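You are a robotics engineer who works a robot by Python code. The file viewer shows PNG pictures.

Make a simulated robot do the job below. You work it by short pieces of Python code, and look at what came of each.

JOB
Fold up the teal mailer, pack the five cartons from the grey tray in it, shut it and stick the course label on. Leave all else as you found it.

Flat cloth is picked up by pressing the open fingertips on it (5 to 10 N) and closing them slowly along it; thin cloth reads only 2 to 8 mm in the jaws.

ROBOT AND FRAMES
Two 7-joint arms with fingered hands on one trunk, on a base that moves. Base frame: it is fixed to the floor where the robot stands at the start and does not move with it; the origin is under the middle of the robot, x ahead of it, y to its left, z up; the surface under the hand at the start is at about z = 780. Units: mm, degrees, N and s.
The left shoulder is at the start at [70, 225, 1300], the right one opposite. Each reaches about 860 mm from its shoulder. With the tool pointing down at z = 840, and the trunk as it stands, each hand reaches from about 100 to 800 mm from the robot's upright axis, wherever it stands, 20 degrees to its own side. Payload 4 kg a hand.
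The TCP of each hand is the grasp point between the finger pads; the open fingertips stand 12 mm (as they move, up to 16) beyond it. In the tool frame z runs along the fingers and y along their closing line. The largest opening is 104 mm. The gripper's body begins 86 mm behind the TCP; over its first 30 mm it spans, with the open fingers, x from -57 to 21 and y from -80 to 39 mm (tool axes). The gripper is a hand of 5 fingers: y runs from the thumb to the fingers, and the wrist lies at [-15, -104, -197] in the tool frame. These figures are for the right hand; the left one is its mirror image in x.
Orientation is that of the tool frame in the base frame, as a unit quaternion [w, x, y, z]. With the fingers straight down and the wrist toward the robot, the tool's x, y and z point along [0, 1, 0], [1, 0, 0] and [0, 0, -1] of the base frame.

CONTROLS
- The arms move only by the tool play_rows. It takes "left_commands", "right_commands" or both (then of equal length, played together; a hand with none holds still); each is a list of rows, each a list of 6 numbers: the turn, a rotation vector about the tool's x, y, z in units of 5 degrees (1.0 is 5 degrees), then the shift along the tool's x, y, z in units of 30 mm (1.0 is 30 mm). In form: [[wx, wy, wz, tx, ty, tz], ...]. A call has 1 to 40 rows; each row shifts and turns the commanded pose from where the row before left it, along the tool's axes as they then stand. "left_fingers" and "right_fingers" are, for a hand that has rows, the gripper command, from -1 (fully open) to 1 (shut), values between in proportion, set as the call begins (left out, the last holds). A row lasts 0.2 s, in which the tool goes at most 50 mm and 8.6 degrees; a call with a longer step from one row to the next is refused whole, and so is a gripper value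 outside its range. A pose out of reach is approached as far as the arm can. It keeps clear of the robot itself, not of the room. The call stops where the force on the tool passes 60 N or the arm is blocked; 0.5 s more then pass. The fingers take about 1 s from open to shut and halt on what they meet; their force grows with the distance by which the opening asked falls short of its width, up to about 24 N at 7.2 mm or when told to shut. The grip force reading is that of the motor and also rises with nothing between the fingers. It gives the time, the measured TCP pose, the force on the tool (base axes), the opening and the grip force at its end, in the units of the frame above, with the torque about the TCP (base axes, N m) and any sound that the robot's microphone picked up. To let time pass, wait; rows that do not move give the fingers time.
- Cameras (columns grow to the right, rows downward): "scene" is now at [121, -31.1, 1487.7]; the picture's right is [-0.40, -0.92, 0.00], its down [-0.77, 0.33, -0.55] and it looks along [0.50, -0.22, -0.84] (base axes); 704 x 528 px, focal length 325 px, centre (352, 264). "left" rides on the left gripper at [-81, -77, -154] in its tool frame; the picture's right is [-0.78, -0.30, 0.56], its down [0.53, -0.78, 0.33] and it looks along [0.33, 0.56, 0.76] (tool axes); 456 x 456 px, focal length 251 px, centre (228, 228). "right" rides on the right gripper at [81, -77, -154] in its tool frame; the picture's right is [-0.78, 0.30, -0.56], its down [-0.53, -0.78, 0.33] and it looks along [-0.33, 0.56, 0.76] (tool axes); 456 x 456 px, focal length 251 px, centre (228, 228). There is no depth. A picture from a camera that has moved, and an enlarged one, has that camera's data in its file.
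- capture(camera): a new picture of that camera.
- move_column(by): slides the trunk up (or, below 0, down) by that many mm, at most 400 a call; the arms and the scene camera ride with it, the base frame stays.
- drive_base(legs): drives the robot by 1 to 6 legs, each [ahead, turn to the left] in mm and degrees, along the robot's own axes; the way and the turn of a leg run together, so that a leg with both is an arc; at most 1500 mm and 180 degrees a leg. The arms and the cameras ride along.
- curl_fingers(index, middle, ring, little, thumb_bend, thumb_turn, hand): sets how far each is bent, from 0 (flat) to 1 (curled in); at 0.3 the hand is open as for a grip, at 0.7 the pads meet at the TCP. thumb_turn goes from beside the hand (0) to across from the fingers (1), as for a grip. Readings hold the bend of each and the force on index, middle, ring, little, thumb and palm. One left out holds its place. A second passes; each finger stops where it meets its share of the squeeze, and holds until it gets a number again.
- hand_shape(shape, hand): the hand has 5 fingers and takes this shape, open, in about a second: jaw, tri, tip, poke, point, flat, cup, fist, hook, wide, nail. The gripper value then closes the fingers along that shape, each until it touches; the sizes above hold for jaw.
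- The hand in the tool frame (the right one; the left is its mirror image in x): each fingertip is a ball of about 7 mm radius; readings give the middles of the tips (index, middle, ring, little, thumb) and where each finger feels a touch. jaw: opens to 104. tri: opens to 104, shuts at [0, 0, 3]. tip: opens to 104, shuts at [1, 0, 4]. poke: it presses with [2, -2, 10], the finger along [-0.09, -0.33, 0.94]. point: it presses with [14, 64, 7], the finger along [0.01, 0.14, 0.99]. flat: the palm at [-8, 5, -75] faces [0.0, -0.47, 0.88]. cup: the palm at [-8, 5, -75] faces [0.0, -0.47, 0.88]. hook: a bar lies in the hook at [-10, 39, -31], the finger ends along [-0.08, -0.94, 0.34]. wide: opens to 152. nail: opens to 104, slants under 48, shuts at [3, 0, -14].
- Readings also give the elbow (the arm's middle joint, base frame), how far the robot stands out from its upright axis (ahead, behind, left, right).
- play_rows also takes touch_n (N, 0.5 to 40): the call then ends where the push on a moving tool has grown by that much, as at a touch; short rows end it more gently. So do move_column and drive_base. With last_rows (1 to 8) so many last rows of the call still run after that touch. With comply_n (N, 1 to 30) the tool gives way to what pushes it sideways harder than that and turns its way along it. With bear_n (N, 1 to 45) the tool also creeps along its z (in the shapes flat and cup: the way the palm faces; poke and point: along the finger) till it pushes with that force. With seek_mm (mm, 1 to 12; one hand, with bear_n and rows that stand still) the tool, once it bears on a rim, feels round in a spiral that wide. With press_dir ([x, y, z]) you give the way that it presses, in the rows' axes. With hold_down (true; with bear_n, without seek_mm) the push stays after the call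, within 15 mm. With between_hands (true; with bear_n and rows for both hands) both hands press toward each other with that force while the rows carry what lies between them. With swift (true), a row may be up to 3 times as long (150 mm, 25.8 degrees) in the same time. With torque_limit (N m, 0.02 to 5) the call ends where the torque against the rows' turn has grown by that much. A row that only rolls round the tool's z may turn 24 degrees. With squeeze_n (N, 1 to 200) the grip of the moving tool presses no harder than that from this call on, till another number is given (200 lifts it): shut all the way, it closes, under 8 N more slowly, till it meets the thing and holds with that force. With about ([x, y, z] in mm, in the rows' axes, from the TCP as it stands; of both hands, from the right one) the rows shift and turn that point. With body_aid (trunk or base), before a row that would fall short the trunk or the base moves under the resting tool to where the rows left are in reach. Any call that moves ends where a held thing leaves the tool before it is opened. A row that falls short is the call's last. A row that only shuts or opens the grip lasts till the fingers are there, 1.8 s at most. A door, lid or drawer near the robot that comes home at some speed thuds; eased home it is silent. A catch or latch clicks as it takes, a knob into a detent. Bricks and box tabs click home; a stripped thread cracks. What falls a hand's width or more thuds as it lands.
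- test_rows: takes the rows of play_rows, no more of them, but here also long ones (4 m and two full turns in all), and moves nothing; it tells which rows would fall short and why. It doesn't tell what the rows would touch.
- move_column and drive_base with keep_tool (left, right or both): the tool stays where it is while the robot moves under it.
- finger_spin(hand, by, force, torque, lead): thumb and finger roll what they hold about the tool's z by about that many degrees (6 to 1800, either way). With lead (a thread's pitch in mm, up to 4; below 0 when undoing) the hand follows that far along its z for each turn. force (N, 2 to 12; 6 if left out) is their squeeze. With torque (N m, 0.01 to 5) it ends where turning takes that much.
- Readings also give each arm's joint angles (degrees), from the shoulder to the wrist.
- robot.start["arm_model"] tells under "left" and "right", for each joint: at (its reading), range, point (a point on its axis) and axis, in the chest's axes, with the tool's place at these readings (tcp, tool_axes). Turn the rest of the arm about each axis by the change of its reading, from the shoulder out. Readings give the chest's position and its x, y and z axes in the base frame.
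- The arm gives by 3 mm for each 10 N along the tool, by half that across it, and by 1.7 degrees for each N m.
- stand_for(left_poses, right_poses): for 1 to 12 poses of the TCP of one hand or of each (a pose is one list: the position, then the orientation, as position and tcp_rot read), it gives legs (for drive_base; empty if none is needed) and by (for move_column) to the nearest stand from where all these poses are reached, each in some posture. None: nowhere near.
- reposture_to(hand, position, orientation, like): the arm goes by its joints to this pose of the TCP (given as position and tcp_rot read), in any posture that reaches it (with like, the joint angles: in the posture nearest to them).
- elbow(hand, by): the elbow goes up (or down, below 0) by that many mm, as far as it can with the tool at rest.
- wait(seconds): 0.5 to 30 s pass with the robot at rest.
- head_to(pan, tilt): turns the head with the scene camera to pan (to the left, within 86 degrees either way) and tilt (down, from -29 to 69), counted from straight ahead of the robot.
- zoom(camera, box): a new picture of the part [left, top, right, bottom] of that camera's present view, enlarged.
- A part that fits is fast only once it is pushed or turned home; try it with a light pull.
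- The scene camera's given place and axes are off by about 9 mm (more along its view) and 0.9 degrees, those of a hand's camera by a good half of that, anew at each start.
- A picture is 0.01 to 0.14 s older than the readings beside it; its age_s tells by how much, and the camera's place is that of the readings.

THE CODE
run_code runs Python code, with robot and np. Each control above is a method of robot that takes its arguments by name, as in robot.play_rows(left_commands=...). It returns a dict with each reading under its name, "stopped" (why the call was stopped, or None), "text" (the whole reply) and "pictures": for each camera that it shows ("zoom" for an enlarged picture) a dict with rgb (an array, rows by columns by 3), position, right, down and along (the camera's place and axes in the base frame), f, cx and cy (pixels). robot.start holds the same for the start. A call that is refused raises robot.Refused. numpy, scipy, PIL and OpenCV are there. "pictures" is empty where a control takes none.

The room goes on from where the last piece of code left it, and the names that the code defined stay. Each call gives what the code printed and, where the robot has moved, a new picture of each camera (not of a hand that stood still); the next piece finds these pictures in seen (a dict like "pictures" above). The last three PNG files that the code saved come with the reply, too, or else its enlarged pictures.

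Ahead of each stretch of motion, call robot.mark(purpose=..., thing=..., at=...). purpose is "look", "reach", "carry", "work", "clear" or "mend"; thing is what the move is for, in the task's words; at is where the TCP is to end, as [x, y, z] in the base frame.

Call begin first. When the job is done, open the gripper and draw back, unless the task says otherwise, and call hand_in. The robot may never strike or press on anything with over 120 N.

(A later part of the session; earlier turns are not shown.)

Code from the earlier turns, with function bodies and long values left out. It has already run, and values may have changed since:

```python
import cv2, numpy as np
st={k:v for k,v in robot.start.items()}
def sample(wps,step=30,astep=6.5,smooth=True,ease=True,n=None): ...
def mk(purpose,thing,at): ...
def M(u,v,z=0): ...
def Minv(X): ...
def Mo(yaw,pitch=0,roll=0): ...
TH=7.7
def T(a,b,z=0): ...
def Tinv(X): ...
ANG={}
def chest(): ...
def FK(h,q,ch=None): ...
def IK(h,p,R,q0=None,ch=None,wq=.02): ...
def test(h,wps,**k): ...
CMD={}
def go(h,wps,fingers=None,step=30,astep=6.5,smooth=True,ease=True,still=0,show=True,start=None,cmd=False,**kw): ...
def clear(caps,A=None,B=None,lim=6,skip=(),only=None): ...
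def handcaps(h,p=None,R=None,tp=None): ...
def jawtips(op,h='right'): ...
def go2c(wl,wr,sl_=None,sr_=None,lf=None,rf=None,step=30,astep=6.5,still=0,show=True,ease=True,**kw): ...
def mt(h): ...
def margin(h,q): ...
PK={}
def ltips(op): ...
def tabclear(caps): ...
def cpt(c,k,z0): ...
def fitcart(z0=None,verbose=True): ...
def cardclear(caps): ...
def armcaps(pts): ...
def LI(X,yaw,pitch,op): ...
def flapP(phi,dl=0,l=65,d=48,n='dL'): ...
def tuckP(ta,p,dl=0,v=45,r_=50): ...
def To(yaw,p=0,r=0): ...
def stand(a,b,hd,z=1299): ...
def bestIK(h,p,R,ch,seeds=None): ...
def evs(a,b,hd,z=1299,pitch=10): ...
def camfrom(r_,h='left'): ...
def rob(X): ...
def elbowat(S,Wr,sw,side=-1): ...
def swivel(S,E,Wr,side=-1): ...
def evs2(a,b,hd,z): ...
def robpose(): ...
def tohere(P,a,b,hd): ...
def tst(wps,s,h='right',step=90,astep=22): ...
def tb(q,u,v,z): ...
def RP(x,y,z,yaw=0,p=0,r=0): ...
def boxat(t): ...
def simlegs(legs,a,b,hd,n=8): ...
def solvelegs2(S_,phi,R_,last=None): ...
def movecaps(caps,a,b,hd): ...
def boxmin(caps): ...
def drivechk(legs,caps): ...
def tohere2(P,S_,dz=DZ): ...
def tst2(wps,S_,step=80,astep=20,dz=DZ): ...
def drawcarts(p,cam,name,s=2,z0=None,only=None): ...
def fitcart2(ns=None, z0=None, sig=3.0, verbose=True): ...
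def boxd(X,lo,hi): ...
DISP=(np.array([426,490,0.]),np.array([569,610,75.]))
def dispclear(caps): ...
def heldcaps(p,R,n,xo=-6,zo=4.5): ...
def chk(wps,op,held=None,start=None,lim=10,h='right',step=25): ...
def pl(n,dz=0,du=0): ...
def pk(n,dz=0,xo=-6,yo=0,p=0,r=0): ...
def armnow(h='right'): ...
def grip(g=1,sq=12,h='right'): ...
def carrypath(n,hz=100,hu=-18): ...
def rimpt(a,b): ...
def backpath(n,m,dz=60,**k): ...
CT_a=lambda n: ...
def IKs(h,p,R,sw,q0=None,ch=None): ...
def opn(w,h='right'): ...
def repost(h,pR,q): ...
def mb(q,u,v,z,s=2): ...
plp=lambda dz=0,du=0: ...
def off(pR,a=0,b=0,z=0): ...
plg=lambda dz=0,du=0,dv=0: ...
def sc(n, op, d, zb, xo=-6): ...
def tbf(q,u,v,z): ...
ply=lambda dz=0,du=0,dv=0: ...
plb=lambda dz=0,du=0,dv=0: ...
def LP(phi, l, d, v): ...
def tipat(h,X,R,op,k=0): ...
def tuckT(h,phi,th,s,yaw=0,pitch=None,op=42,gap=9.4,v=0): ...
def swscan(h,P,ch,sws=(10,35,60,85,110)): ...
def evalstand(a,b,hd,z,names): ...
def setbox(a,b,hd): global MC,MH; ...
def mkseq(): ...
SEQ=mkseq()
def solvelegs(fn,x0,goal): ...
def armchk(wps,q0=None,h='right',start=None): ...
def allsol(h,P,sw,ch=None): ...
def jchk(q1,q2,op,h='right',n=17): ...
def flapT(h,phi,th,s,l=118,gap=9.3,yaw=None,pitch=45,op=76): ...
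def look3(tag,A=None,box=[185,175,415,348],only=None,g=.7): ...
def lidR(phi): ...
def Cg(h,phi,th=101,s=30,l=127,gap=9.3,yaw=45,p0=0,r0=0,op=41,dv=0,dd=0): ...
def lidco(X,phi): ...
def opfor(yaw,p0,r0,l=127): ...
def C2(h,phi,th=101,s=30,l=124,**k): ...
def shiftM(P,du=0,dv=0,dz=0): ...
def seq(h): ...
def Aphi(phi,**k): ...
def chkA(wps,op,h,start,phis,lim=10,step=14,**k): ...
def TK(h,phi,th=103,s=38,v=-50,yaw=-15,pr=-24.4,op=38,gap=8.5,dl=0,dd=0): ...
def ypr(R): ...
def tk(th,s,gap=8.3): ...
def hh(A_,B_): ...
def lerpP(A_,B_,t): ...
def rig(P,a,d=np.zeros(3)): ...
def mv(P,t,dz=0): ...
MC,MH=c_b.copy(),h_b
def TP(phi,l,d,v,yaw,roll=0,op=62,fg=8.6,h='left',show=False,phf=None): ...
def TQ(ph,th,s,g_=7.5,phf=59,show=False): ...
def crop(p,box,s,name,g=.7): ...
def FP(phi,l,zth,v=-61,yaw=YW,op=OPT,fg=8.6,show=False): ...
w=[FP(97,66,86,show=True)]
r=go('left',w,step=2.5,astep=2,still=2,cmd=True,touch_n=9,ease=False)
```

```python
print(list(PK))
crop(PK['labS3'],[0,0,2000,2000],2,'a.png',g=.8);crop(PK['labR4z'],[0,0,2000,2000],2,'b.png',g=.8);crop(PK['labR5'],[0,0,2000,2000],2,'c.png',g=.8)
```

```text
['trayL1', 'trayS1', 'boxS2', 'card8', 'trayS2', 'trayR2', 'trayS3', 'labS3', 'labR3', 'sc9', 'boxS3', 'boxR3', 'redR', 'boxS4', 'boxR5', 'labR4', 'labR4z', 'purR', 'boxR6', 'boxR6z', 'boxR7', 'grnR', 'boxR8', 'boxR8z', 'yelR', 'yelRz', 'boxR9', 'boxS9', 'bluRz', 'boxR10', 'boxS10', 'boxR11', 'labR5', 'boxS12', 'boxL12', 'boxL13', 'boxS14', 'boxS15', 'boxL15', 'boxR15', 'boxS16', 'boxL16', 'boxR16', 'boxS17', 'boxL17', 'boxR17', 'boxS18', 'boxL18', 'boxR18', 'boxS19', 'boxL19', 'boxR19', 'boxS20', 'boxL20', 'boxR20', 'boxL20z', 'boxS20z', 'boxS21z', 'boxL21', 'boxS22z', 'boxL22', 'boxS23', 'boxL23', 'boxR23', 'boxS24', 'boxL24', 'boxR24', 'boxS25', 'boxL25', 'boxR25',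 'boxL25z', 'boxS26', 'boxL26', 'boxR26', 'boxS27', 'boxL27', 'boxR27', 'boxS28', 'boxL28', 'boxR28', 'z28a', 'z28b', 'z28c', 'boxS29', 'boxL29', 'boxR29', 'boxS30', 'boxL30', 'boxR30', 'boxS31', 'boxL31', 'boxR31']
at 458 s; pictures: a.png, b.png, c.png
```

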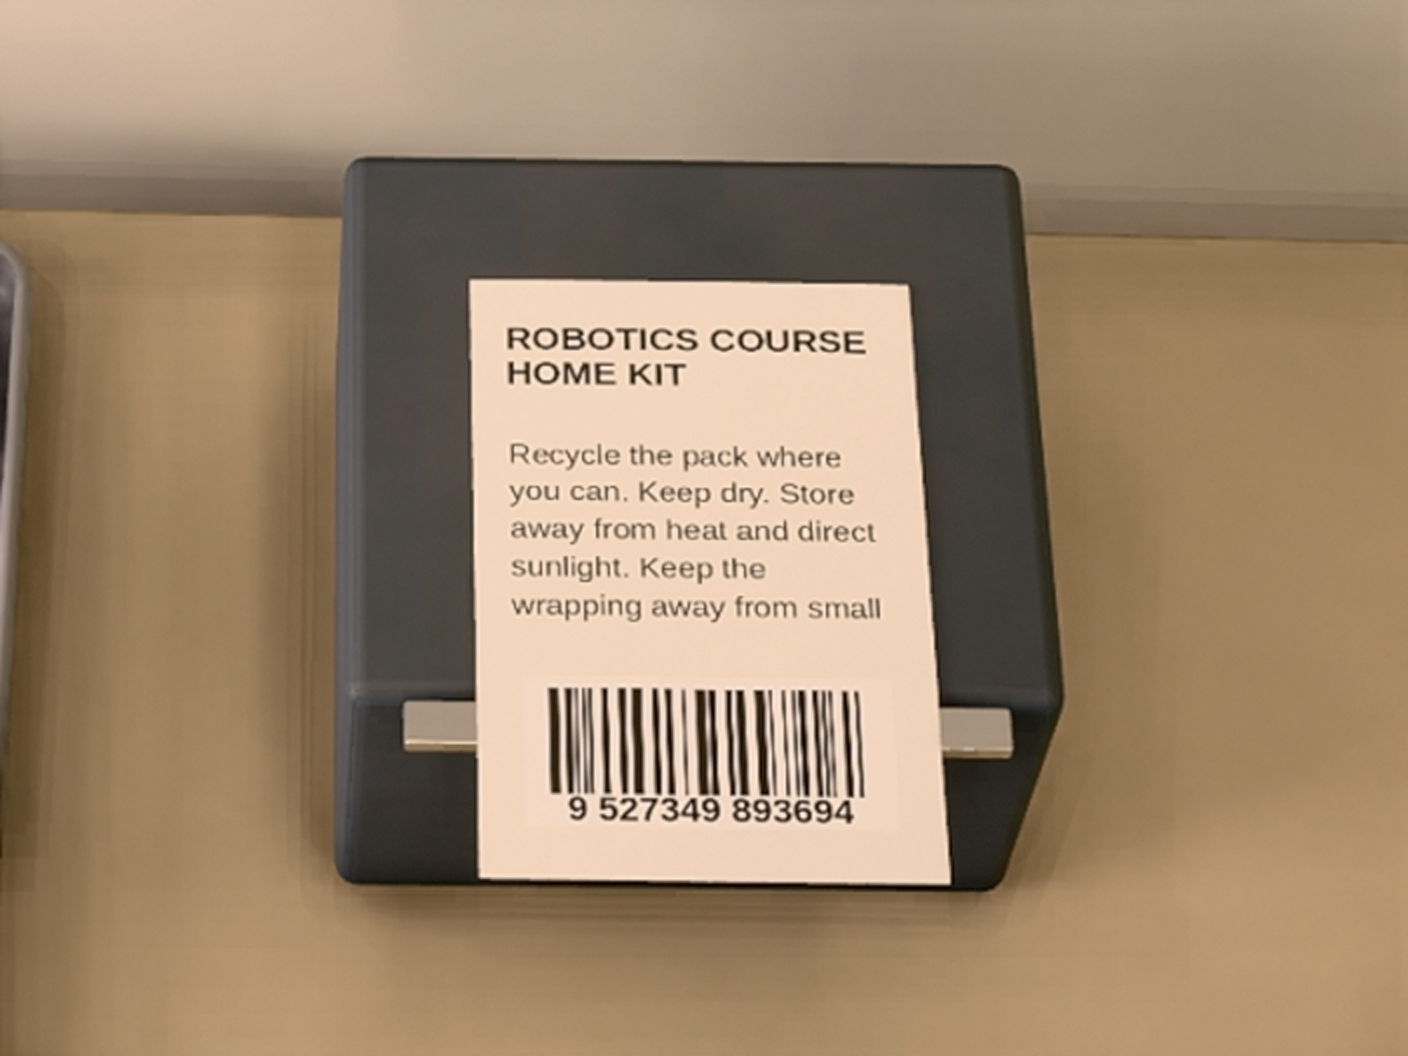

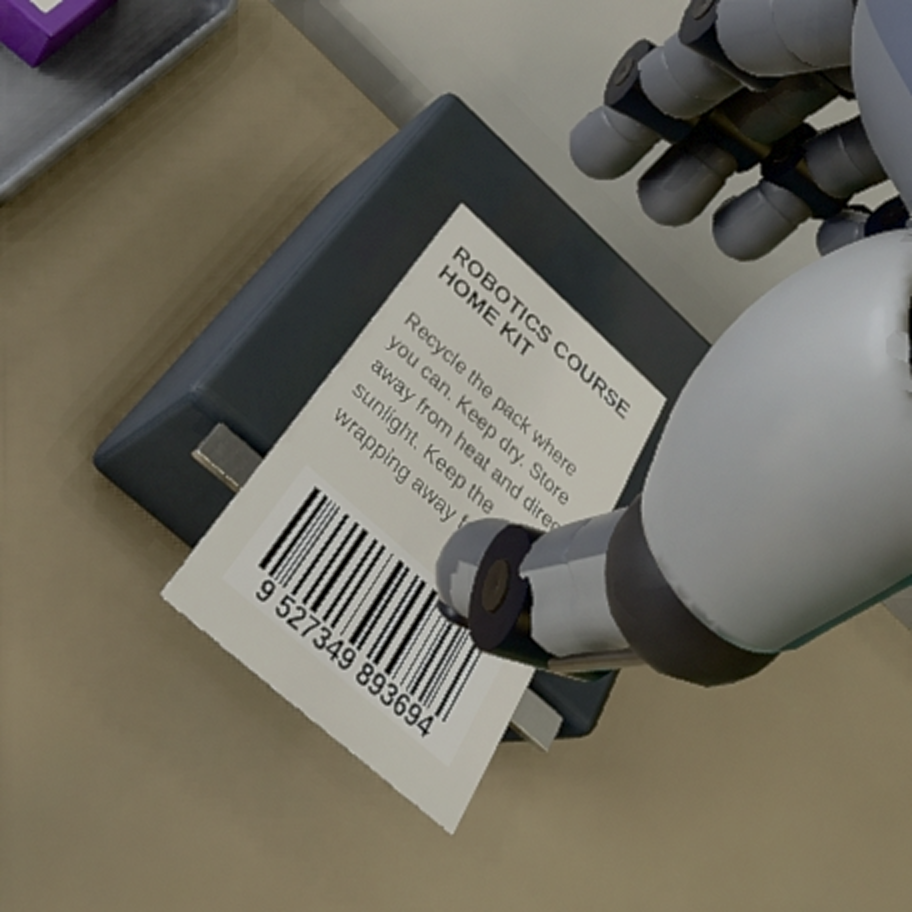

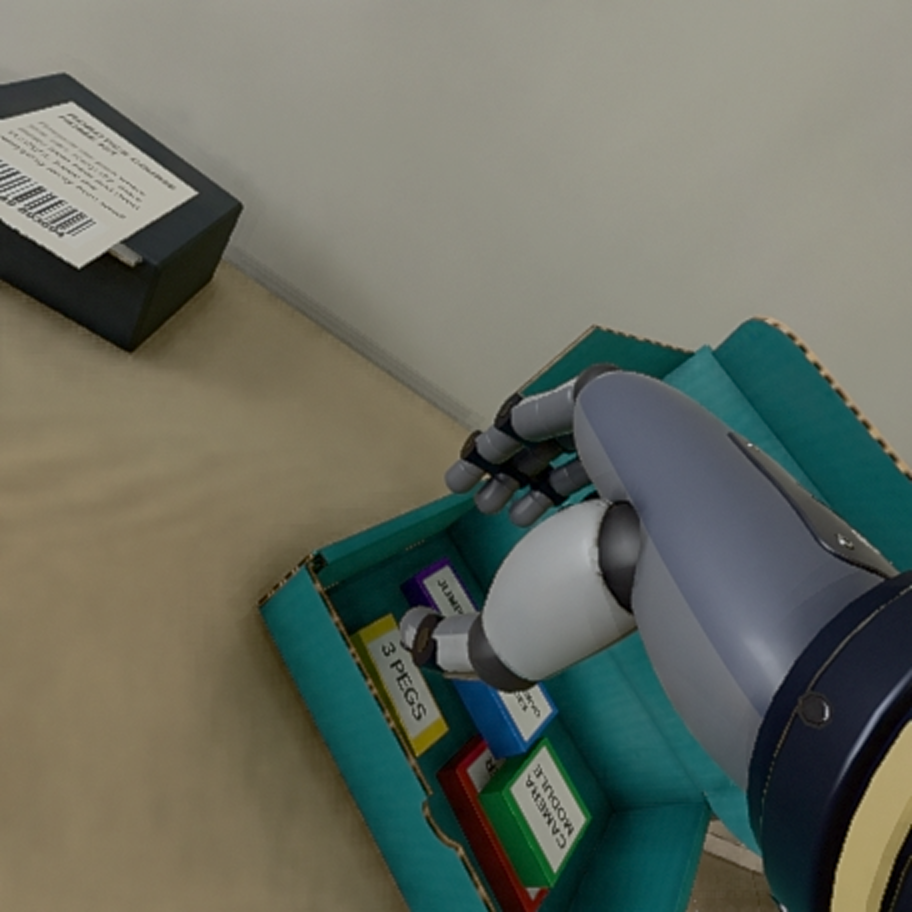

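```python
crop(PK['card8'],[0,0,2000,2000],2,'a.png',g=.9)
print(SEQ if 'SEQ' in globals() else None)
```

```text
{'Lflap': ('left', [(array([ 581.4, -185.8,  942.7]), array([[ 0.6,  0.6,  0.5],
       [ 0.8, -0.5, -0.4],
       [ 0. ,  0.7, -0.7]])), (array([ 570. , -225.9,  942.7]), array([[ 0.6,  0.6,  0.5],
       [ 0.8, -0.5, -0.4],
       [ 0. ,  0.7, -0.7]])), (array([ 481.9, -237.8,  846.3]), array([[ 0.6,  0.6,  0.5],
       [ 0.8, -0.5, -0.4],
       [ 0. ,  0.7, -0.7]]))]), 'Rflap': ('right', [(array([ 649.3, -561.6,  942.7]), array([[-0.9,  0.3,  0.3],
       [ 0.4,  0.7,  0.6],
       [ 0. ,  0.7, -0.7]])), (array([ 617. , -523.5,  942.7]), array([[-0.9,  0.3,  0.3],
       [ 0.4,  0.7,  0.6],
       [ 0. ,  0.7, -0.7]])), (array([ 528.9, -535.4,  846.3]), array([[-0.9,  0.3,  0.3],
       [ 0.4,  0.7,  0.6],
       [ 0. ,  0.7, -0.7]]))]), 'Lback': ('left', [(array([ 645.5, -315.5,  827.8]), array([[ 0.9,  0.3,  0.2],
       [ 0.4, -0.8, -0.4],
       [ 0. ,  0.4, -0.9]]))]), 'Rtuck': ('right', [(array([ 494. , -378.6,  974. ]), array([[-0.5,  0.6,  0.6],
       [ 0.8,  0.4,  0.4],
       [ 0. ,  0.7, -0.7]])), (array([ 493.1, -378.5,  886.1]), array([[-0.5,  0.6,  0.6],
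       [ 0.8,  0.4,  0.4],
       [ 0. ,  0.7, -0.7]])), (array([ 473.9, -389.1,  857.8]), array([[-0.5,  0.8,  0.2],
       [ 0.8,  0.5,  0.1],
       [ 0. ,  0.3, -1. ]]))]), 'Rpick': ('right', [(array([738.4,  20. , 853. ]), array([[-0.5,  0.4,  0.8],
       [ 0.9,  0.2,  0.4],
       [ 0. ,  0.9, -0.5]]))]), 'Rlay': ('right', [(array([ 514.9, -408.8,  874.8]), array([[-0.5,  0.4,  0.8],
       [ 0.9,  0.2,  0.4],
       [ 0. ,  0.9, -0.5]]))]), 'Lpress': ('left', [(array([ 590.5, -393.6,  862.8]), array([[ 0.6,  0.7,  0.3],
       [ 0.8, -0.6, -0.2],
       [ 0. ,  0.3, -0.9]]))]), 'Ldrag': ('left', [(array([ 472.2, -369.2,  834.8]), array([[-0.1,  1. ,  0.2],
       [ 1. ,  0.1,  0. ],
       [ 0. ,  0.2, -1. ]]))]), 'Ldrag0': ('left', [(array([ 616.6, -269. ,  834.8]), array([[ 0.5,  0.8,  0.1],
       [ 0.8, -0.5, -0.1],
       [ 0. ,  0.2, -1. ]]))])}
at 458 s; pictures: a.png
```

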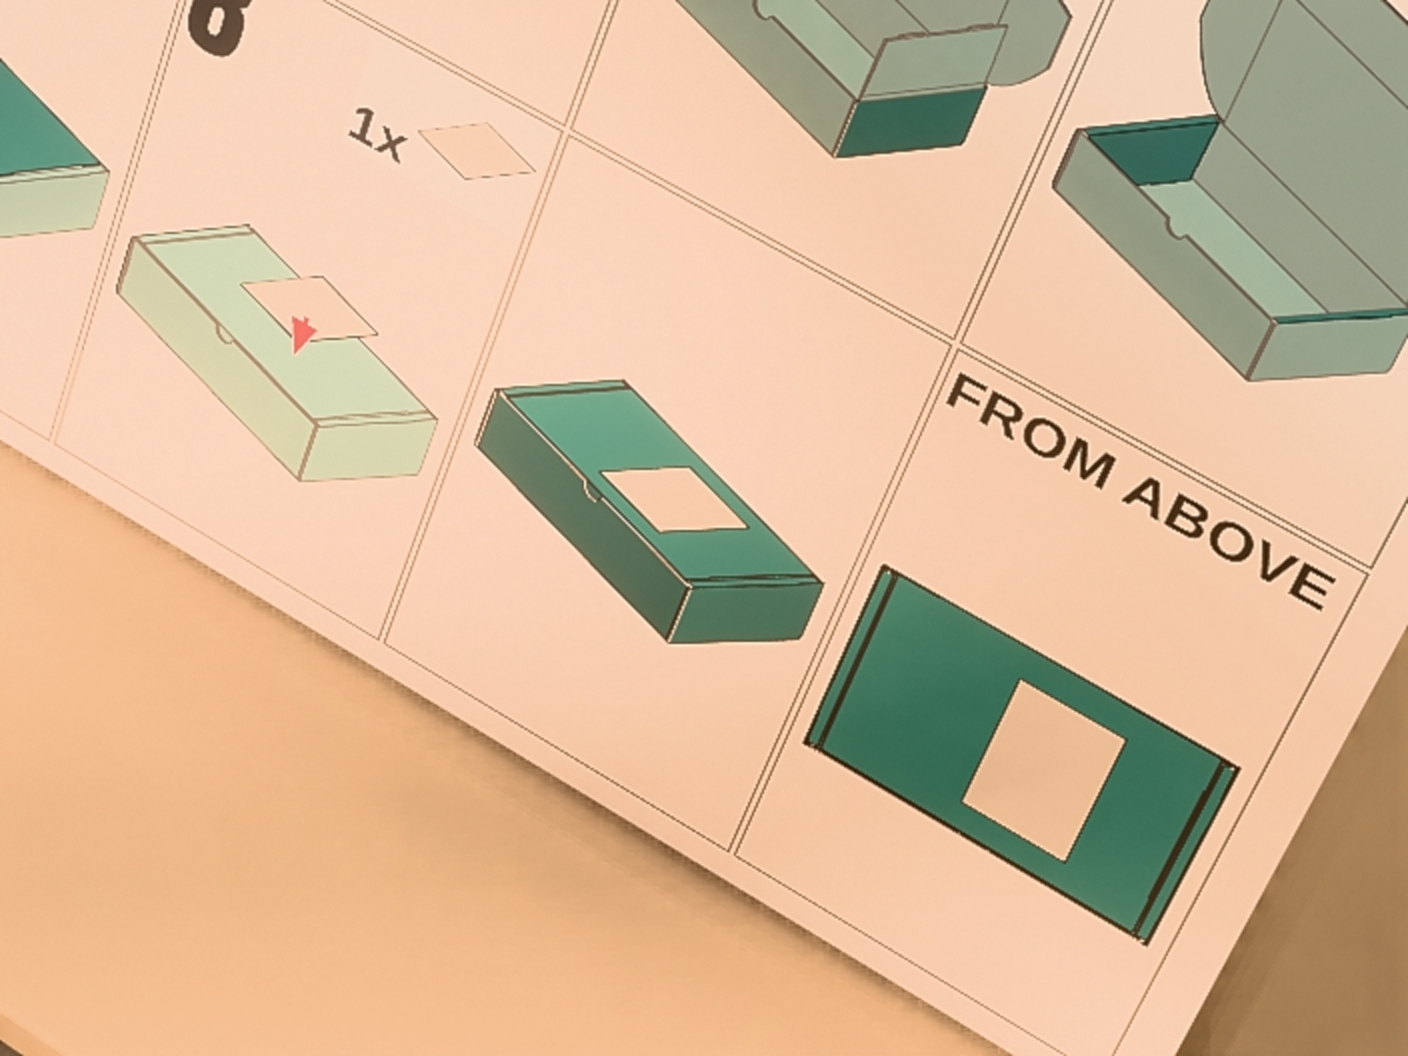

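```python
ANG.update(Aphi(90,tuck=90))
print('box',Tinv(MC),MH-TH,'DISP',DISP)
def boxc(caps):
    X=np.concatenate([[Minv(x) for x in np.linspace(a,b,8)] for a,b,r_,n in caps]);rr=np.repeat([c[2] for c in caps],8)
    d=boxd(X,np.array([-88,-131,-3.]),np.array([86,131,73.]))-rr;i=d.argmin();return round(d[i]),caps[i//8][3]
def evalP(h,P,ch,sws=(10,25,40,55,70,85),q0=[40,20,-20,70,0,45,0]):
    out=[]
    for sw in sws:
        q,e=IKs(h,*P,sw,q0,ch)
        if e>1: continue
        pts=FK(h,q,ch)[2];A=armcaps(pts)
        out.append((sw,round(margin(h,q)),boxc(A)[0],cardclear(A)[0],q.round().astype(int).tolist()))
    return out
for yw in (15,20,28):
    P=(T(436,548,73.5),To(yw,62));C=handcaps('right',*P,jawtips(40,'right'));print('yaw',yw,'card',cardclear(C),'box',boxc(C),'disp',dispclear(C),[(n,Tinv(a).round()) for a,b,r_,n in C if n in('cam',)],Tinv(C[-3][1]).round())
P=(T(436,548,73.5),To(20,62))
for s in [(-215,262,30,1250),(-282,219,35,1170),(-240,250,35,1220),(-230,300,25,1240),(-250,330,20,1200)]:
    ch=stand(*s);print(s)
    for o in evalP('right',P,ch): print('   ',o)
```

```text
box [221.5 175.1   2.8] 6.931911276365063 DISP (array([426., 490.,   0.]), array([569., 610.,  75.]))
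yaw 15 card (54, 'cam') box (128, 'wrist') disp (-8, 'thumb') [('cam', array([227., 583.,  74.]))] [225. 476.  74.]
yaw 20 card (52, 'cam') box (109, 'wrist') disp (-8, 'thumb') [('cam', array([225., 565.,  74.]))] [232. 458.  74.]
yaw 28 card (57, 'cam') box (80, 'wrist') disp (-8, 'thumb') [('cam', array([225., 535.,  74.]))] [246. 430.  74.]
(-215, 262, 30, 1250)
    (10, 17, 15, 84, [25, -6, -29, 49, 66, 44, -55])
    (25, 22, 16, 84, [28, -1, -43, 49, 81, 51, -58])
    (40, 26, 19, 84, [33, 3, -57, 49, 95, 57, -58])
    (55, 29, 23, 84, [38, 6, -71, 49, 108, 63, -57])
    (70, 30, 31, 84, [44, 7, -85, 49, 120, 69, -54])
    (85, 30, 41, 84, [50, 7, -100, 49, 132, 74, -50])
(-282, 219, 35, 1170)
    (10, 19, -13, 84, [34, -4, -21, 51, 75, 37, -67])
    (25, 25, -14, 84, [36, 2, -35, 51, 89, 44, -69])
    (40, 29, -7, 84, [41, 6, -49, 51, 102, 50, -68])
    (55, 33, 4, 84, [46, 10, -63, 51, 114, 57, -65])
    (70, 35, 12, 84, [52, 12, -78, 51, 126, 62, -61])
    (85, 27, 23, 84, [58, 12, -93, 51, 137, 67, -56])
(-240, 250, 35, 1220)
    (10, 21, -3, 84, [24, -2, -23, 57, 71, 41, -63])
    (25, 27, -2, 84, [28, 4, -37, 57, 86, 48, -65])
    (40, 32, 5, 84, [33, 9, -51, 57, 99, 55, -65])
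    (55, 36, 11, 84, [39, 13, -65, 57, 111, 62, -62])
    (70, 38, 21, 84, [45, 15, -80, 57, 122, 69, -59])
    (85, 30, 32, 84, [52, 15, -95, 57, 134, 74, -54])
(-230, 300, 25, 1240)
    (10, 18, 12, 84, [24, -5, -30, 52, 64, 39, -54])
    (25, 23, 11, 84, [28, 0, -43, 52, 80, 46, -58])
    (40, 27, 17, 84, [33, 4, -57, 52, 93, 53, -58])
    (55, 30, 21, 84, [39, 7, -71, 52, 106, 59, -57])
    (70, 31, 29, 84, [45, 8, -85, 52, 118, 66, -54])
    (85, 31, 40, 84, [51, 8, -100, 52, 130, 71, -50])
(-250, 330, 20, 1200)
    (10, 18, -1, 84, [25, -5, -30, 59, 69, 32, -61])
    (25, 24, -7, 84, [29, 1, -43, 59, 84, 39, -64])
    (40, 28, -2, 84, [35, 5, -56, 59, 97, 47, -64])
    (55, 31, 9, 84, [41, 8, -70, 59, 109, 54, -62])
    (70, 33, 18, 84, [48, 10, -84, 59, 120, 61, -58])
    (85, 33, 30, 84, [55, 10, -99, 59, 131, 67, -53])
at 458 s; pictures: none, as the robot has not moved
```

```python
def sim(h,wps,start,q0,ch,op=40,step=30,other=None,v=True,held=None):
    q=np.array(q0,float);o=dict(armbox=(999,),handbox=(999,),armcard=(999,),handcard=(999,),mg=999,err=0,oth=(999,),tab=999);sw=[]
    for i,(p,R) in enumerate(sample([start]+wps,step=step,astep=6,ease=False)):
        q,e=IK(h,p,R,q,ch);pts=FK(h,q,ch)[2];A=armcaps(pts);C=handcaps(h,p,R,jawtips(op,h))
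        o['armbox']=min(o['armbox'],boxc(A)+(i,));o['handbox']=min(o['handbox'],boxc(C)+(i,));o['armcard']=min(o['armcard'],cardclear(A)+(i,));o['handcard']=min(o['handcard'],cardclear(C)+(i,))
        o['mg']=min(o['mg'],round(margin(h,q)));o['err']=max(o['err'],round(e));o['tab']=min([o['tab']]+list(tabclear(A+C).values()))
        if other is not None:o['oth']=min(o['oth'],hh(A+C,other)+(i,))
        sw.append(round(swivel(pts[1],pts[3],pts[5],-1 if h=='right' else 1)))
    if v: print(h,o,'\n   sw',sw[::2],'J',q.round(),'elbow',Tinv(pts[3]).round())
    return q
c_,h_=robpose();t0_=Tinv(c_)[:2];hd0=h_-TH;print(t0_,hd0)
legs=[[70,35]];S1=simlegs(legs,*t0_,hd0,20)[-1];print(S1)
ZT=1255
ch1=stand(*S1,ZT);ch0=chest();print(ch0[0])
def back2now(P):  # pose wanted after the drive and column move -> pose before
    Q=ch0[1]@ch1[1].T;return (ch0[0]+Q@(P[0]-ch1[0]),Q@P[1])
def fwd(P):
    Q=ch1[1]@ch0[1].T;return (ch1[0]+Q@(P[0]-ch0[0]),Q@P[1])
preR=(T(360,400,190),To(20,58));preR0=back2now(preR);print(Tinv(preR0[0]))
pr=CMD['right'];print(Tinv(pr[0]),ypr(pr[1]))
wR=[shiftM(pr,14,-8,45),(T(330,40,170),To(45,35)),preR0]
qR=sim('right',wR,pr,st['right_joint angles'],ch0,op=60)
pick=(T(436,548,73.5),To(20,62))
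wP=[(T(395,480,100),To(20,62)),(T(415,530,76),To(20,62)),pick]
qP=sim('right',wP,preR,qR,ch1,op=45)
lay=(M(-46,-20,98),Mo(19,62))
wC=[off(pick,-3,-3,25),(T(410,480,150),To(20,62)),(T(260,260,170),To(24,62)),shiftM(lay,0,0,45),lay]
qL=sim('right',wC,pick,qP,ch1,op=0)
```

```text
[-281.7  218.8] 0.4999999999999991
(np.float64(-216.16548019123596), np.float64(240.0623924446808), 35.5)
[  68.9 -400.1 1345.2]
[280.2  16.6 280.5]
[308.5  71.2  43.2] (np.float64(60.7), np.float64(22.0), np.float64(0.0))
right {'armbox': (151, 'fore', 0), 'handbox': (4, 'f0d', 0), 'armcard': (499, 'fore', 16), 'handcard': (413, 'cam', 16), 'mg': 1, 'err': 10, 'oth': (999,), 'tab': 999} 
   sw [36, 37, 37, 36, 28, 11, -6, -23, -30] J [  -9.  -22.    7.  112. -163.    2.  143.] elbow [-243.  115.  259.]
right {'armbox': (-2, 'fore', 4), 'handbox': (41, 'wrist', 2), 'armcard': (84, 'fore', 7), 'handcard': (36, 'cam', 6), 'mg': 1, 'err': 0, 'oth': (999,), 'tab': 999} 
   sw [-30, -15, -8, -5] J [  23.   -8.  -15.   49. -127.  -42.  128.] elbow [ 58. 224. 182.]
right {'armbox': (24, 'fore', 0), 'handbox': (8, 'thumb', 19), 'armcard': (79, 'fore', 0), 'handcard': (24, 'cam', 1), 'mg': 2, 'err': 0, 'oth': (999,), 'tab': 999} 
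   sw [-6, -13, -17, -17, -14, -5, 8, 34, 97, 138] J [ -59.   25.   -8.  115. -134.  -54.  149.] elbow [-148. -158.  302.]
at 458 s; pictures: none, as the robot has not moved
```

```python
for sw in (45,60,75):
  for q0 in ([38,6,-71,49,-72,-63,123],[38,6,-71,49,108,63,-57]):
    q,e=IKs('right',*preR,sw,q0,ch1);print('== sw',sw,q.round(),round(e))
    qP=sim('right',wP,preR,q,ch1,op=45)
    qL=sim('right',wC,pick,qP,ch1,op=0)
```

```text
== sw 45 [ 11.  33. -47. 112. -63. -66.  87.] 0
right {'armbox': (-1, 'fore', 4), 'handbox': (41, 'wrist', 2), 'armcard': (84, 'fore', 7), 'handcard': (36, 'cam', 6), 'mg': 29, 'err': 0, 'oth': (999,), 'tab': 999} 
   sw [44, 43, 42, 41] J [ 33.   6. -56.  49. -83. -60. 122.] elbow [135. 193. 204.]
right {'armbox': (27, 'fore', 0), 'handbox': (8, 'thumb', 19), 'armcard': (79, 'fore', 0), 'handcard': (24, 'cam', 1), 'mg': 15, 'err': 0, 'oth': (999,), 'tab': 999} 
   sw [41, 41, 44, 48, 52, 58, 69, 91, 152, -170] J [ -28.   60.  -60.  115. -101.  -93.  129.] elbow [  71. -172.  312.]
== sw 45 [ 11.  33. -47. 112. 117.  66. -93.] 0
right {'armbox': (-1, 'fore', 4), 'handbox': (41, 'wrist', 2), 'armcard': (84, 'fore', 7), 'handcard': (36, 'cam', 6), 'mg': 29, 'err': 0, 'oth': (999,), 'tab': 999} 
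   sw [44, 43, 42, 41] J [ 33.   6. -56.  49.  97.  60. -58.] elbow [135. 193. 204.]
right {'armbox': (27, 'fore', 0), 'handbox': (8, 'thumb', 19), 'armcard': (79, 'fore', 0), 'handcard': (24, 'cam', 1), 'mg': 15, 'err': 0, 'oth': (999,), 'tab': 999} 
   sw [41, 41, 44, 48, 52, 58, 69, 91, 152, -170] J [-28.  60. -60. 115.  79.  93. -51.] elbow [  71. -172.  312.]
== sw 60 [ 24.  40. -63. 112. -57. -77.  94.] 0
right {'armbox': (5, 'fore', 4), 'handbox': (41, 'wrist', 2), 'armcard': (84, 'fore', 7), 'handcard': (36, 'cam', 6), 'mg': 32, 'err': 0, 'oth': (999,), 'tab': 999} 
   sw [59, 58, 56, 55] J [ 38.   9. -69.  49. -71. -65. 123.] elbow [158. 193. 220.]
right {'armbox': (34, 'fore', 0), 'handbox': (8, 'thumb', 19), 'armcard': (79, 'fore', 0), 'handcard': (24, 'cam', 1), 'mg': 12, 'err': 0, 'oth': (999,), 'tab': 999} 
   sw [55, 56, 59, 62, 66, 72, 81, 102, 162, -160] J [ -10.   63.  -82.  115.  -96. -102.  128.] elbow [ 116. -150.  310.]
== sw 60 [ 24.  40. -63. 112. 123.  77. -86.] 0
right {'armbox': (5, 'fore', 4), 'handbox': (41, 'wrist', 2), 'armcard': (84, 'fore', 7), 'handcard': (36, 'cam', 6), 'mg': 32, 'err': 0, 'oth': (999,), 'tab': 999} 
   sw [59, 58, 56, 55] J [ 38.   9. -69.  49. 109.  65. -57.] elbow [158. 193. 220.]
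right {'armbox': (34, 'fore', 0), 'handbox': (8, 'thumb', 19), 'armcard': (79, 'fore', 0), 'handcard': (24, 'cam', 1), 'mg': 12, 'err': 0, 'oth': (999,), 'tab': 999} 
   sw [55, 56, 59, 62, 66, 72, 81, 102, 162, -160] J [-10.  63. -82. 115.  84. 102. -52.] elbow [ 116. -150.  310.]
== sw 75 [ 39.  44. -82. 112. -50. -87. 102.] 0
right {'armbox': (15, 'fore', 4), 'handbox': (41, 'wrist', 2), 'armcard': (84, 'fore', 7), 'handcard': (36, 'cam', 6), 'mg': 29, 'err': 0, 'oth': (999,), 'tab': 999} 
   sw [75, 73, 72, 71] J [ 44.  10. -85.  49. -58. -72. 126.] elbow [181. 201. 241.]
right {'armbox': (39, 'fore', 6), 'handbox': (8, 'thumb', 19), 'armcard': (79, 'fore', 0), 'handcard': (24, 'cam', 1), 'mg': 4, 'err': 0, 'oth': (999,), 'tab': 999} 
   sw [71, 72, 74, 77, 80, 85, 93, 112, 170, -150] J [   9.   62. -105.  115.  -91. -111.  127.] elbow [ 153. -121.  307.]
== sw 75 [ 39.  44. -82. 112. 130.  87. -78.] 0
right {'armbox': (15, 'fore', 4), 'handbox': (41, 'wrist', 2), 'armcard': (84, 'fore', 7), 'handcard': (36, 'cam', 6), 'mg': 29, 'err': 0, 'oth': (999,), 'tab': 999} 
   sw [75, 73, 72, 71] J [ 44.  10. -85.  49. 122.  72. -54.] elbow [181. 201. 241.]
right {'armbox': (39, 'fore', 6), 'handbox': (8, 'thumb', 19), 'armcard': (79, 'fore', 0), 'handcard': (24, 'cam', 1), 'mg': 4, 'err': 0, 'oth': (999,), 'tab': 999} 
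   sw [71, 72, 74, 77, 80, 85, 93, 112, 170, -150] J [   9.   62. -105.  115.   89.  111.  -53.] elbow [ 153. -121.  307.]
at 458 s; pictures: none, as the robot has not moved
```

```python
for legs,ZT in (([[82,50]],1345),([[82,50]],1300),([[88,58]],1345)):
    S1=simlegs(legs,*t0_,hd0,20)[-1];ch1=stand(*S1,ZT);print('#####',np.round(S1),ZT)
    for o in evalP('right',pick,ch1,sws=(10,30,50),q0=[38,6,-50,49,-72,-63,123]): print('   pick',o)
    for o in evalP('right',(T(400,490,95),To(20,62)),ch1,sws=(10,30,50),q0=[38,6,-50,49,-72,-63,123]): print('   pre ',o)
for s in ((-282,219,.5,1345),(-282,219,.5,1300),(-255,224,18,1345),(-320,225,-10,1345)):
    print('## lay',s)
    for o in evalP('right',lay,stand(*s),sws=(-10,10,30,50),q0=[0,20,-20,90,-150,-63,150]): print('   ',o)
    for o in evalP('right',lay,stand(*s),sws=(10,30),q0=[0,20,-20,90,30,63,-30]): print('   ',o)
```

```text
##### [-210.  253.   50.] 1345
   pick (10, 26, 53, 84, [18, 3, -12, 40, -126, -54, 141])
   pick (30, 32, 52, 84, [20, 9, -31, 40, -105, -61, 138])
   pick (50, 35, 55, 84, [25, 14, -50, 40, -86, -68, 137])
   pre  (10, 28, 21, 121, [1, 5, -10, 66, -121, -49, 132])
   pre  (30, 38, 20, 121, [5, 15, -27, 66, -102, -59, 127])
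   pre  (50, 44, 24, 121, [11, 24, -46, 66, -85, -71, 126])
##### [-210.  253.   50.] 1300
   pick (10, 27, 27, 84, [12, 4, -11, 58, -118, -48, 129])
   pick (30, 36, 25, 84, [15, 13, -29, 58, -98, -57, 125])
   pick (50, 43, 30, 84, [21, 20, -49, 58, -81, -67, 125])
   pre  (10, 29, 7, 121, [-2, 6, -9, 79, -113, -45, 121])
   pre  (30, 41, 7, 121, [2, 18, -26, 79, -95, -57, 117])
   pre  (50, 45, 12, 121, [9, 28, -44, 79, -80, -70, 118])
##### [-208.  260.   59.] 1345
   pick (10, 28, 48, 84, [8, 5, -1, 52, -126, -51, 140])
   pick (30, 37, 45, 84, [10, 14, -19, 52, -106, -60, 135])
   pick (50, 38, 48, 84, [14, 21, -39, 52, -87, -68, 134])
   pre  (10, 28, 22, 121, [-6, 5, 2, 73, -124, -47, 134])
   pre  (30, 39, 21, 121, [-5, 16, -15, 73, -104, -58, 128])
   pre  (50, 45, 24, 121, [0, 27, -33, 73, -88, -70, 126])
## lay (-282, 219, 0.5, 1345)
    (30, 6, 118, 500, [-9, 21, -37, 83, -152, -36, 166])
    (50, 22, 118, 500, [2, 30, -56, 83, -125, -45, 150])
    (10, 33, 118, 500, [-15, 10, -20, 83, -6, 33, 10])
    (30, 44, 118, 500, [-9, 21, -37, 83, 28, 36, -14])
## lay (-282, 219, 0.5, 1300)
    (30, 12, 118, 500, [-11, 24, -35, 95, -146, -29, 160])
    (50, 30, 118, 500, [0, 34, -55, 95, -118, -40, 142])
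    (10, 34, 118, 500, [-18, 11, -19, 95, -8, 25, 12])
    (30, 47, 118, 500, [-11, 24, -35, 95, 34, 29, -20])
## lay (-255, 224, 18, 1345)
    (30, 1, 119, 499, [-31, 16, -12, 92, -162, -41, 171])
    (50, 16, 118, 500, [-27, 27, -26, 92, -140, -47, 156])
    (10, 23, 118, 500, [-32, 0, 5, 92, -18, 41, 18])
    (30, 35, 118, 500, [-31, 13, -10, 92, 13, 41, -5])
## lay (-320, 225, -10, 1345)
    (30, 1, 119, 499, [7, 17, -49, 72, -152, -34, 171])
    (50, 14, 118, 500, [16, 22, -66, 72, -129, -41, 158])
    (10, 30, 118, 500, [-1, 7, -28, 72, -12, 32, 17])
    (30, 39, 118, 500, [6, 16, -46, 72, 22, 33, -5])
at 458 s; pictures: none, as the robot has not moved
```

```python
legs=[[82,50]];S1=simlegs(legs,*t0_,hd0,20)[-1];ch1=stand(*S1,1345)
preR=(T(380,440,160),To(20,60));preR0=back2now(preR);print(Tinv(preR0[0]),ypr(preR0[1]))
wR=[shiftM(pr,16,-12,30),(T(320,0,125),To(45,45)),(T(290,-60,150),To(8,58)),preR0]
def simq(h,wps,start,q0,ch):
    q=np.array(q0,float);o=[]
    for p,R in sample([start]+wps,step=30,astep=6,ease=False):
        q,e=IK(h,p,R,q,ch);o.append(q.round().astype(int).tolist())
    return o
qR=sim('right',wR,pr,st['right_joint angles'],ch0,op=60);print(simq('right',wR,pr,st['right_joint angles'],ch0)[::2])
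wP=[(T(402,500,104),To(20,62)),(T(418,535,78),To(20,62)),pick]
qP=sim('right',wP,preR,qR,ch1,op=45)
# left hand
pl=CMD['left'];print(Tinv(pl[0]),ypr(pl[1]))
for cand in ([380,120,1010,-35,15],[340,150,1030,-40,15],[330,90,1030,-45,15]):
    RL_=RP(*cand);wL=[shiftM(pl,-2,4,40),(T(150,200,190),To(-18,5)),RL_]
    print(cand,Tinv(RL_[0]).round(),'after',Tinv(fwd(RL_)[0]).round())
    qLl=sim('left',wL,pl,st['left_joint angles'],ch0,op=60)
    pts=FK('left',qLl,ch0)[2];caps=armcaps(pts)+handcaps('left',*RL_,jawtips(60,'left'));print(drivechk(legs,caps))
```

```text
[ 238.6 -115.6  160.5] (np.float64(-37.2), np.float64(60.0), np.float64(0.0))
right {'armbox': (106, 'fore', 19), 'handbox': (8, 'f0d', 0), 'armcard': (539, 'fore', 19), 'handcard': (480, 'f0m', 0), 'mg': 1, 'err': 0, 'oth': (999,), 'tab': 999} 
   sw [36, 35, 32, 27, 23, 15, 3, -10, -27, -31] J [ -7. -22.  26.  93.  -4.  20. -12.] elbow [-232.  109.  256.]
[[34, 19, -24, 44, -87, 60, 88], [27, 22, -18, 55, -83, 56, 90], [19, 22, -10, 61, -76, 53, 87], [13, 20, -2, 65, -70, 50, 82], [5, 16, 4, 74, -69, 41, 80], [0, 10, 11, 80, -67, 34, 74], [-3, 1, 18, 84, -65, 31, 65], [-5, -9, 24, 88, -63, 27, 56], [-4, -19, 32, 92, -61, 25, 45], [-6, -22, 29, 93, -29, 20, 12]]
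right {'armbox': (49, 'fore', 0), 'handbox': (58, 'wrist', 0), 'armcard': (84, 'fore', 5), 'handcard': (31, 'cam', 3), 'mg': 2, 'err': 0, 'oth': (999,), 'tab': 999} 
   sw [-34, -36, -38] J [ 21. -12.  33.  40.  -2.  47. -20.] elbow [ 44. 302. 267.]
[189.9 112.   83.7] (np.float64(-14.0), np.float64(-7.6), np.float64(-0.0))
[380, 120, 1010, -35, 15] [ 97. 342. 230.] after [-62. 624. 230.]
left {'armbox': (199, 'fore', 0), 'handbox': (21, 'f1d', 0), 'armcard': (205, 'upper', 3), 'handcard': (216, 'f3d', 10), 'mg': 4, 'err': 0, 'oth': (999,), 'tab': 999} 
   sw [87, 89, 92, 95, 100, 106] J [  80.   60. -125.  140.   -7.  -49.   87.] elbow [-41. 722. 522.]
[(129, 'f2d', -247, 22), (99, 'f0m-F', -270, 8)]
[340, 150, 1030, -40, 15] [ 57. 372. 250.] after [-111.  612.  250.]
left {'armbox': (198, 'fore', 0), 'handbox': (20, 'f1d', 0), 'armcard': (205, 'upper', 3), 'handcard': (215, 'f3d', 12), 'mg': 1, 'err': 12, 'oth': (999,), 'tab': 999} 
   sw [87, 89, 92, 95, 98, 103, 107] J [  76.   76. -121.  143.   -3.  -32.   73.] elbow [-124.  760.  532.]
[(171, 'f3d', -259, 15), (200, '', -270, 8)]
[330, 90, 1030, -45, 15] [ 47. 312. 250.] after [-71. 566. 250.]
left {'armbox': (199, 'fore', 0), 'handbox': (21, 'f1d', 0), 'armcard': (205, 'upper', 3), 'handcard': (274, 'palm', 9), 'mg': 1, 'err': 15, 'oth': (999,), 'tab': 999} 
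   sw [87, 89, 92, 95, 100, 103] J [  78.   61. -122.  143.   -4.  -41.   78.] elbow [-48. 726. 518.]
[(183, 'f2d', -237, 29), (99, 'f0d-F', -270, 8)]
at 458 s; pictures: none, as the robot has not moved
```

```python
wL=[shiftM(pl,-2,3,30),(M(-60,-10,170),Mo(-18,0))]
wR=[shiftM(pr,14,-12,22),(T(325,10,125),To(55,35))]
qL1=sim('left',wL,pl,st['left_joint angles'],ch0,op=60);qR1=sim('right',wR,pr,st['right_joint angles'],ch0,op=60)
SL=sample([pl]+wL,n=8);SR=sample([pr]+wR,n=8);print([hh(handcaps('left',*a,jawtips(90,'left')),handcaps('right',*b,jawtips(70,'right')))[0] for a,b in zip(SL,SR)])
qR2,e=IKs('right',*preR0,32,[10,20,-30,90,70,55,-45],ch0);print(qR2.round(),e);jchk(qR1,qR2,45,'right')
qP=sim('right',wP,preR,qR2,ch1,op=45)
readyL=RP(370,90,1000,-50,20)
for sw in (30,45):
    qL2,e=IKs('left',*readyL,sw,[30,30,-60,120,0,-60,60],ch0);print(qL2.round(),e);jchk(qL1,qL2,60,'left')
    pts=FK('left',qL2,ch0)[2];caps=armcaps(pts)+handcaps('left',*readyL,jawtips(60,'left'));print(drivechk(legs,caps))
    pressP=(M(30,-20,82),Mo(-62,15));sim('left',[shiftM(pressP,0,20,50),pressP],readyL,qL2,ch0,op=0)
pts=FK('right',qR2,ch0)[2];caps=armcaps(pts)+handcaps('right',*preR0,jawtips(45,'right'));print(drivechk(legs,caps))
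```

```text
left {'armbox': (198, 'fore', 0), 'handbox': (19, 'f1d', 0), 'armcard': (206, 'upper', 3), 'handcard': (358, 'palm', 3), 'mg': 24, 'err': 0, 'oth': (999,), 'tab': 999} 
   sw [87, 89] J [  72.   11. -108.  105.   29.  -77.   98.] elbow [ 96. 489. 458.]
right {'armbox': (154, 'fore', 0), 'handbox': (7, 'f0d', 0), 'armcard': (620, 'fore', 0), 'handcard': (484, 'f0m', 0), 'mg': 42, 'err': 0, 'oth': (999,), 'tab': 999} 
   sw [36, 35] J [ 22.  25. -12.  61. -78.  56.  91.] elbow [ -79. -141.  294.]
[48, 60, 70, 82, 98, 116, 134, 144]
[ -9.  22. -21.  93.  89.  55. -69.] 3.466942325647202e-13
box {} disp (443, 'f0d', 2) card (485, 'f0d', 4) arm (549, 'fore', 16) table 97
[[325, 10, 125], [318, 46, 172], [311, 59, 223], [306, 48, 267], [302, 18, 295], [297, -26, 299], [287, -70, 275], [269, -103, 226], [239, -116, 161]]
right {'armbox': (31, 'fore', 2), 'handbox': (58, 'wrist', 0), 'armcard': (84, 'fore', 5), 'handcard': (31, 'cam', 3), 'mg': 32, 'err': 0, 'oth': (999,), 'tab': 999} 
   sw [31, 30, 29] J [ 20.   9. -32.  40.  76.  61. -42.] elbow [123. 237. 264.]
[-14.  26. -14. 135.  43. -58. -22.] 1.7883302815822969e-13
box {} disp (370, 'f3d', 16) card (231, 'palm', 16) arm (182, 'upper', 3) table 160
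[[163, 158, 173], [107, 121, 180], [73, 101, 199], [59, 97, 221], [61, 111, 236], [71, 142, 242], [82, 187, 239], [89, 245, 230], [87, 312, 220]]
[(136, 'f2d', -237, 29), (99, 'f0p-F', -270, 8)]
left {'armbox': (124, 'fore', 9), 'handbox': (-4, 'thumb', 9), 'armcard': (201, 'fore', 5), 'handcard': (212, 'wrist', 4), 'mg': 13, 'err': 0, 'oth': (999,), 'tab': 999} 
   sw [26, 22, 19, 17, 15] J [ 19.   2. -32.  77.  39. -46. -36.] elbow [-92. 444. 258.]
[ -9.  39. -23. 135.  39. -49.  -9.] 6.118065495709048e-13
box {} disp (370, 'f3d', 16) card (231, 'palm', 16) arm (182, 'upper', 3) table 157
[[163, 158, 173], [114, 133, 174], [84, 121, 186], [71, 123, 200], [70, 139, 211], [75, 169, 217], [82, 210, 218], [87, 259, 218], [87, 312, 220]]
[(136, 'f2d', -237, 29), (99, 'f0p-F', -270, 8)]
left {'armbox': (124, 'fore', 9), 'handbox': (-4, 'thumb', 9), 'armcard': (192, 'fore', 6), 'handcard': (212, 'wrist', 4), 'mg': 13, 'err': 0, 'oth': (999,), 'tab': 999} 
   sw [41, 35, 32, 29, 27] J [ 23.   8. -42.  77.  42. -41. -27.] elbow [-70. 476. 269.]
[(92, 'cam', -210, 50), (46, 'fore-oL', -218, 43)]
at 458 s; pictures: none, as the robot has not moved
```

```python
mk('clear','shut mailer',wL[-1][0])
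r=go2c(wL,wR,step=28,astep=6)
look3('32',Aphi(90,tuck=90))
```

```text
t 459.9 stopped: None
left p [ 518.4 -401.1  953.7] q [0.0, 0.727, 0.687, -0.001] F [-0.3, -0.6, -0.5] T [0.03, -0.02, -0.01] w 95.2 ff [0.1, 0.0, 0.0, 0.0, 0.0, 0.0] J [72.6, 10.6, -108.5, 105.0, 29.0, -77.1, 98.8]
right p [ 699.  -524.3  904.7] q [0.073, 0.223, 0.927, 0.292] F [-0.6, -0.4, -0.5] T [-0.03, 0.02, -0.01] w 76.7 ff [0.1, 0.0, 0.1, 0.1, 0.0, 0.0] J [22.1, 25.3, -13.0, 61.0, -76.8, 55.3, 90.4]
{"left joints allow a turn about the tool's z of": [70.0, -100.0], "right joints allow a turn about the tool's z of": [30.0, -250.0]}
  left err [-0.5 -0.8  0.9] 0.2
  right err [-0.1  0.9 -0.3] 0.3
at 460 s; pictures: scene, right, left, a.png, b.png, c.png
```

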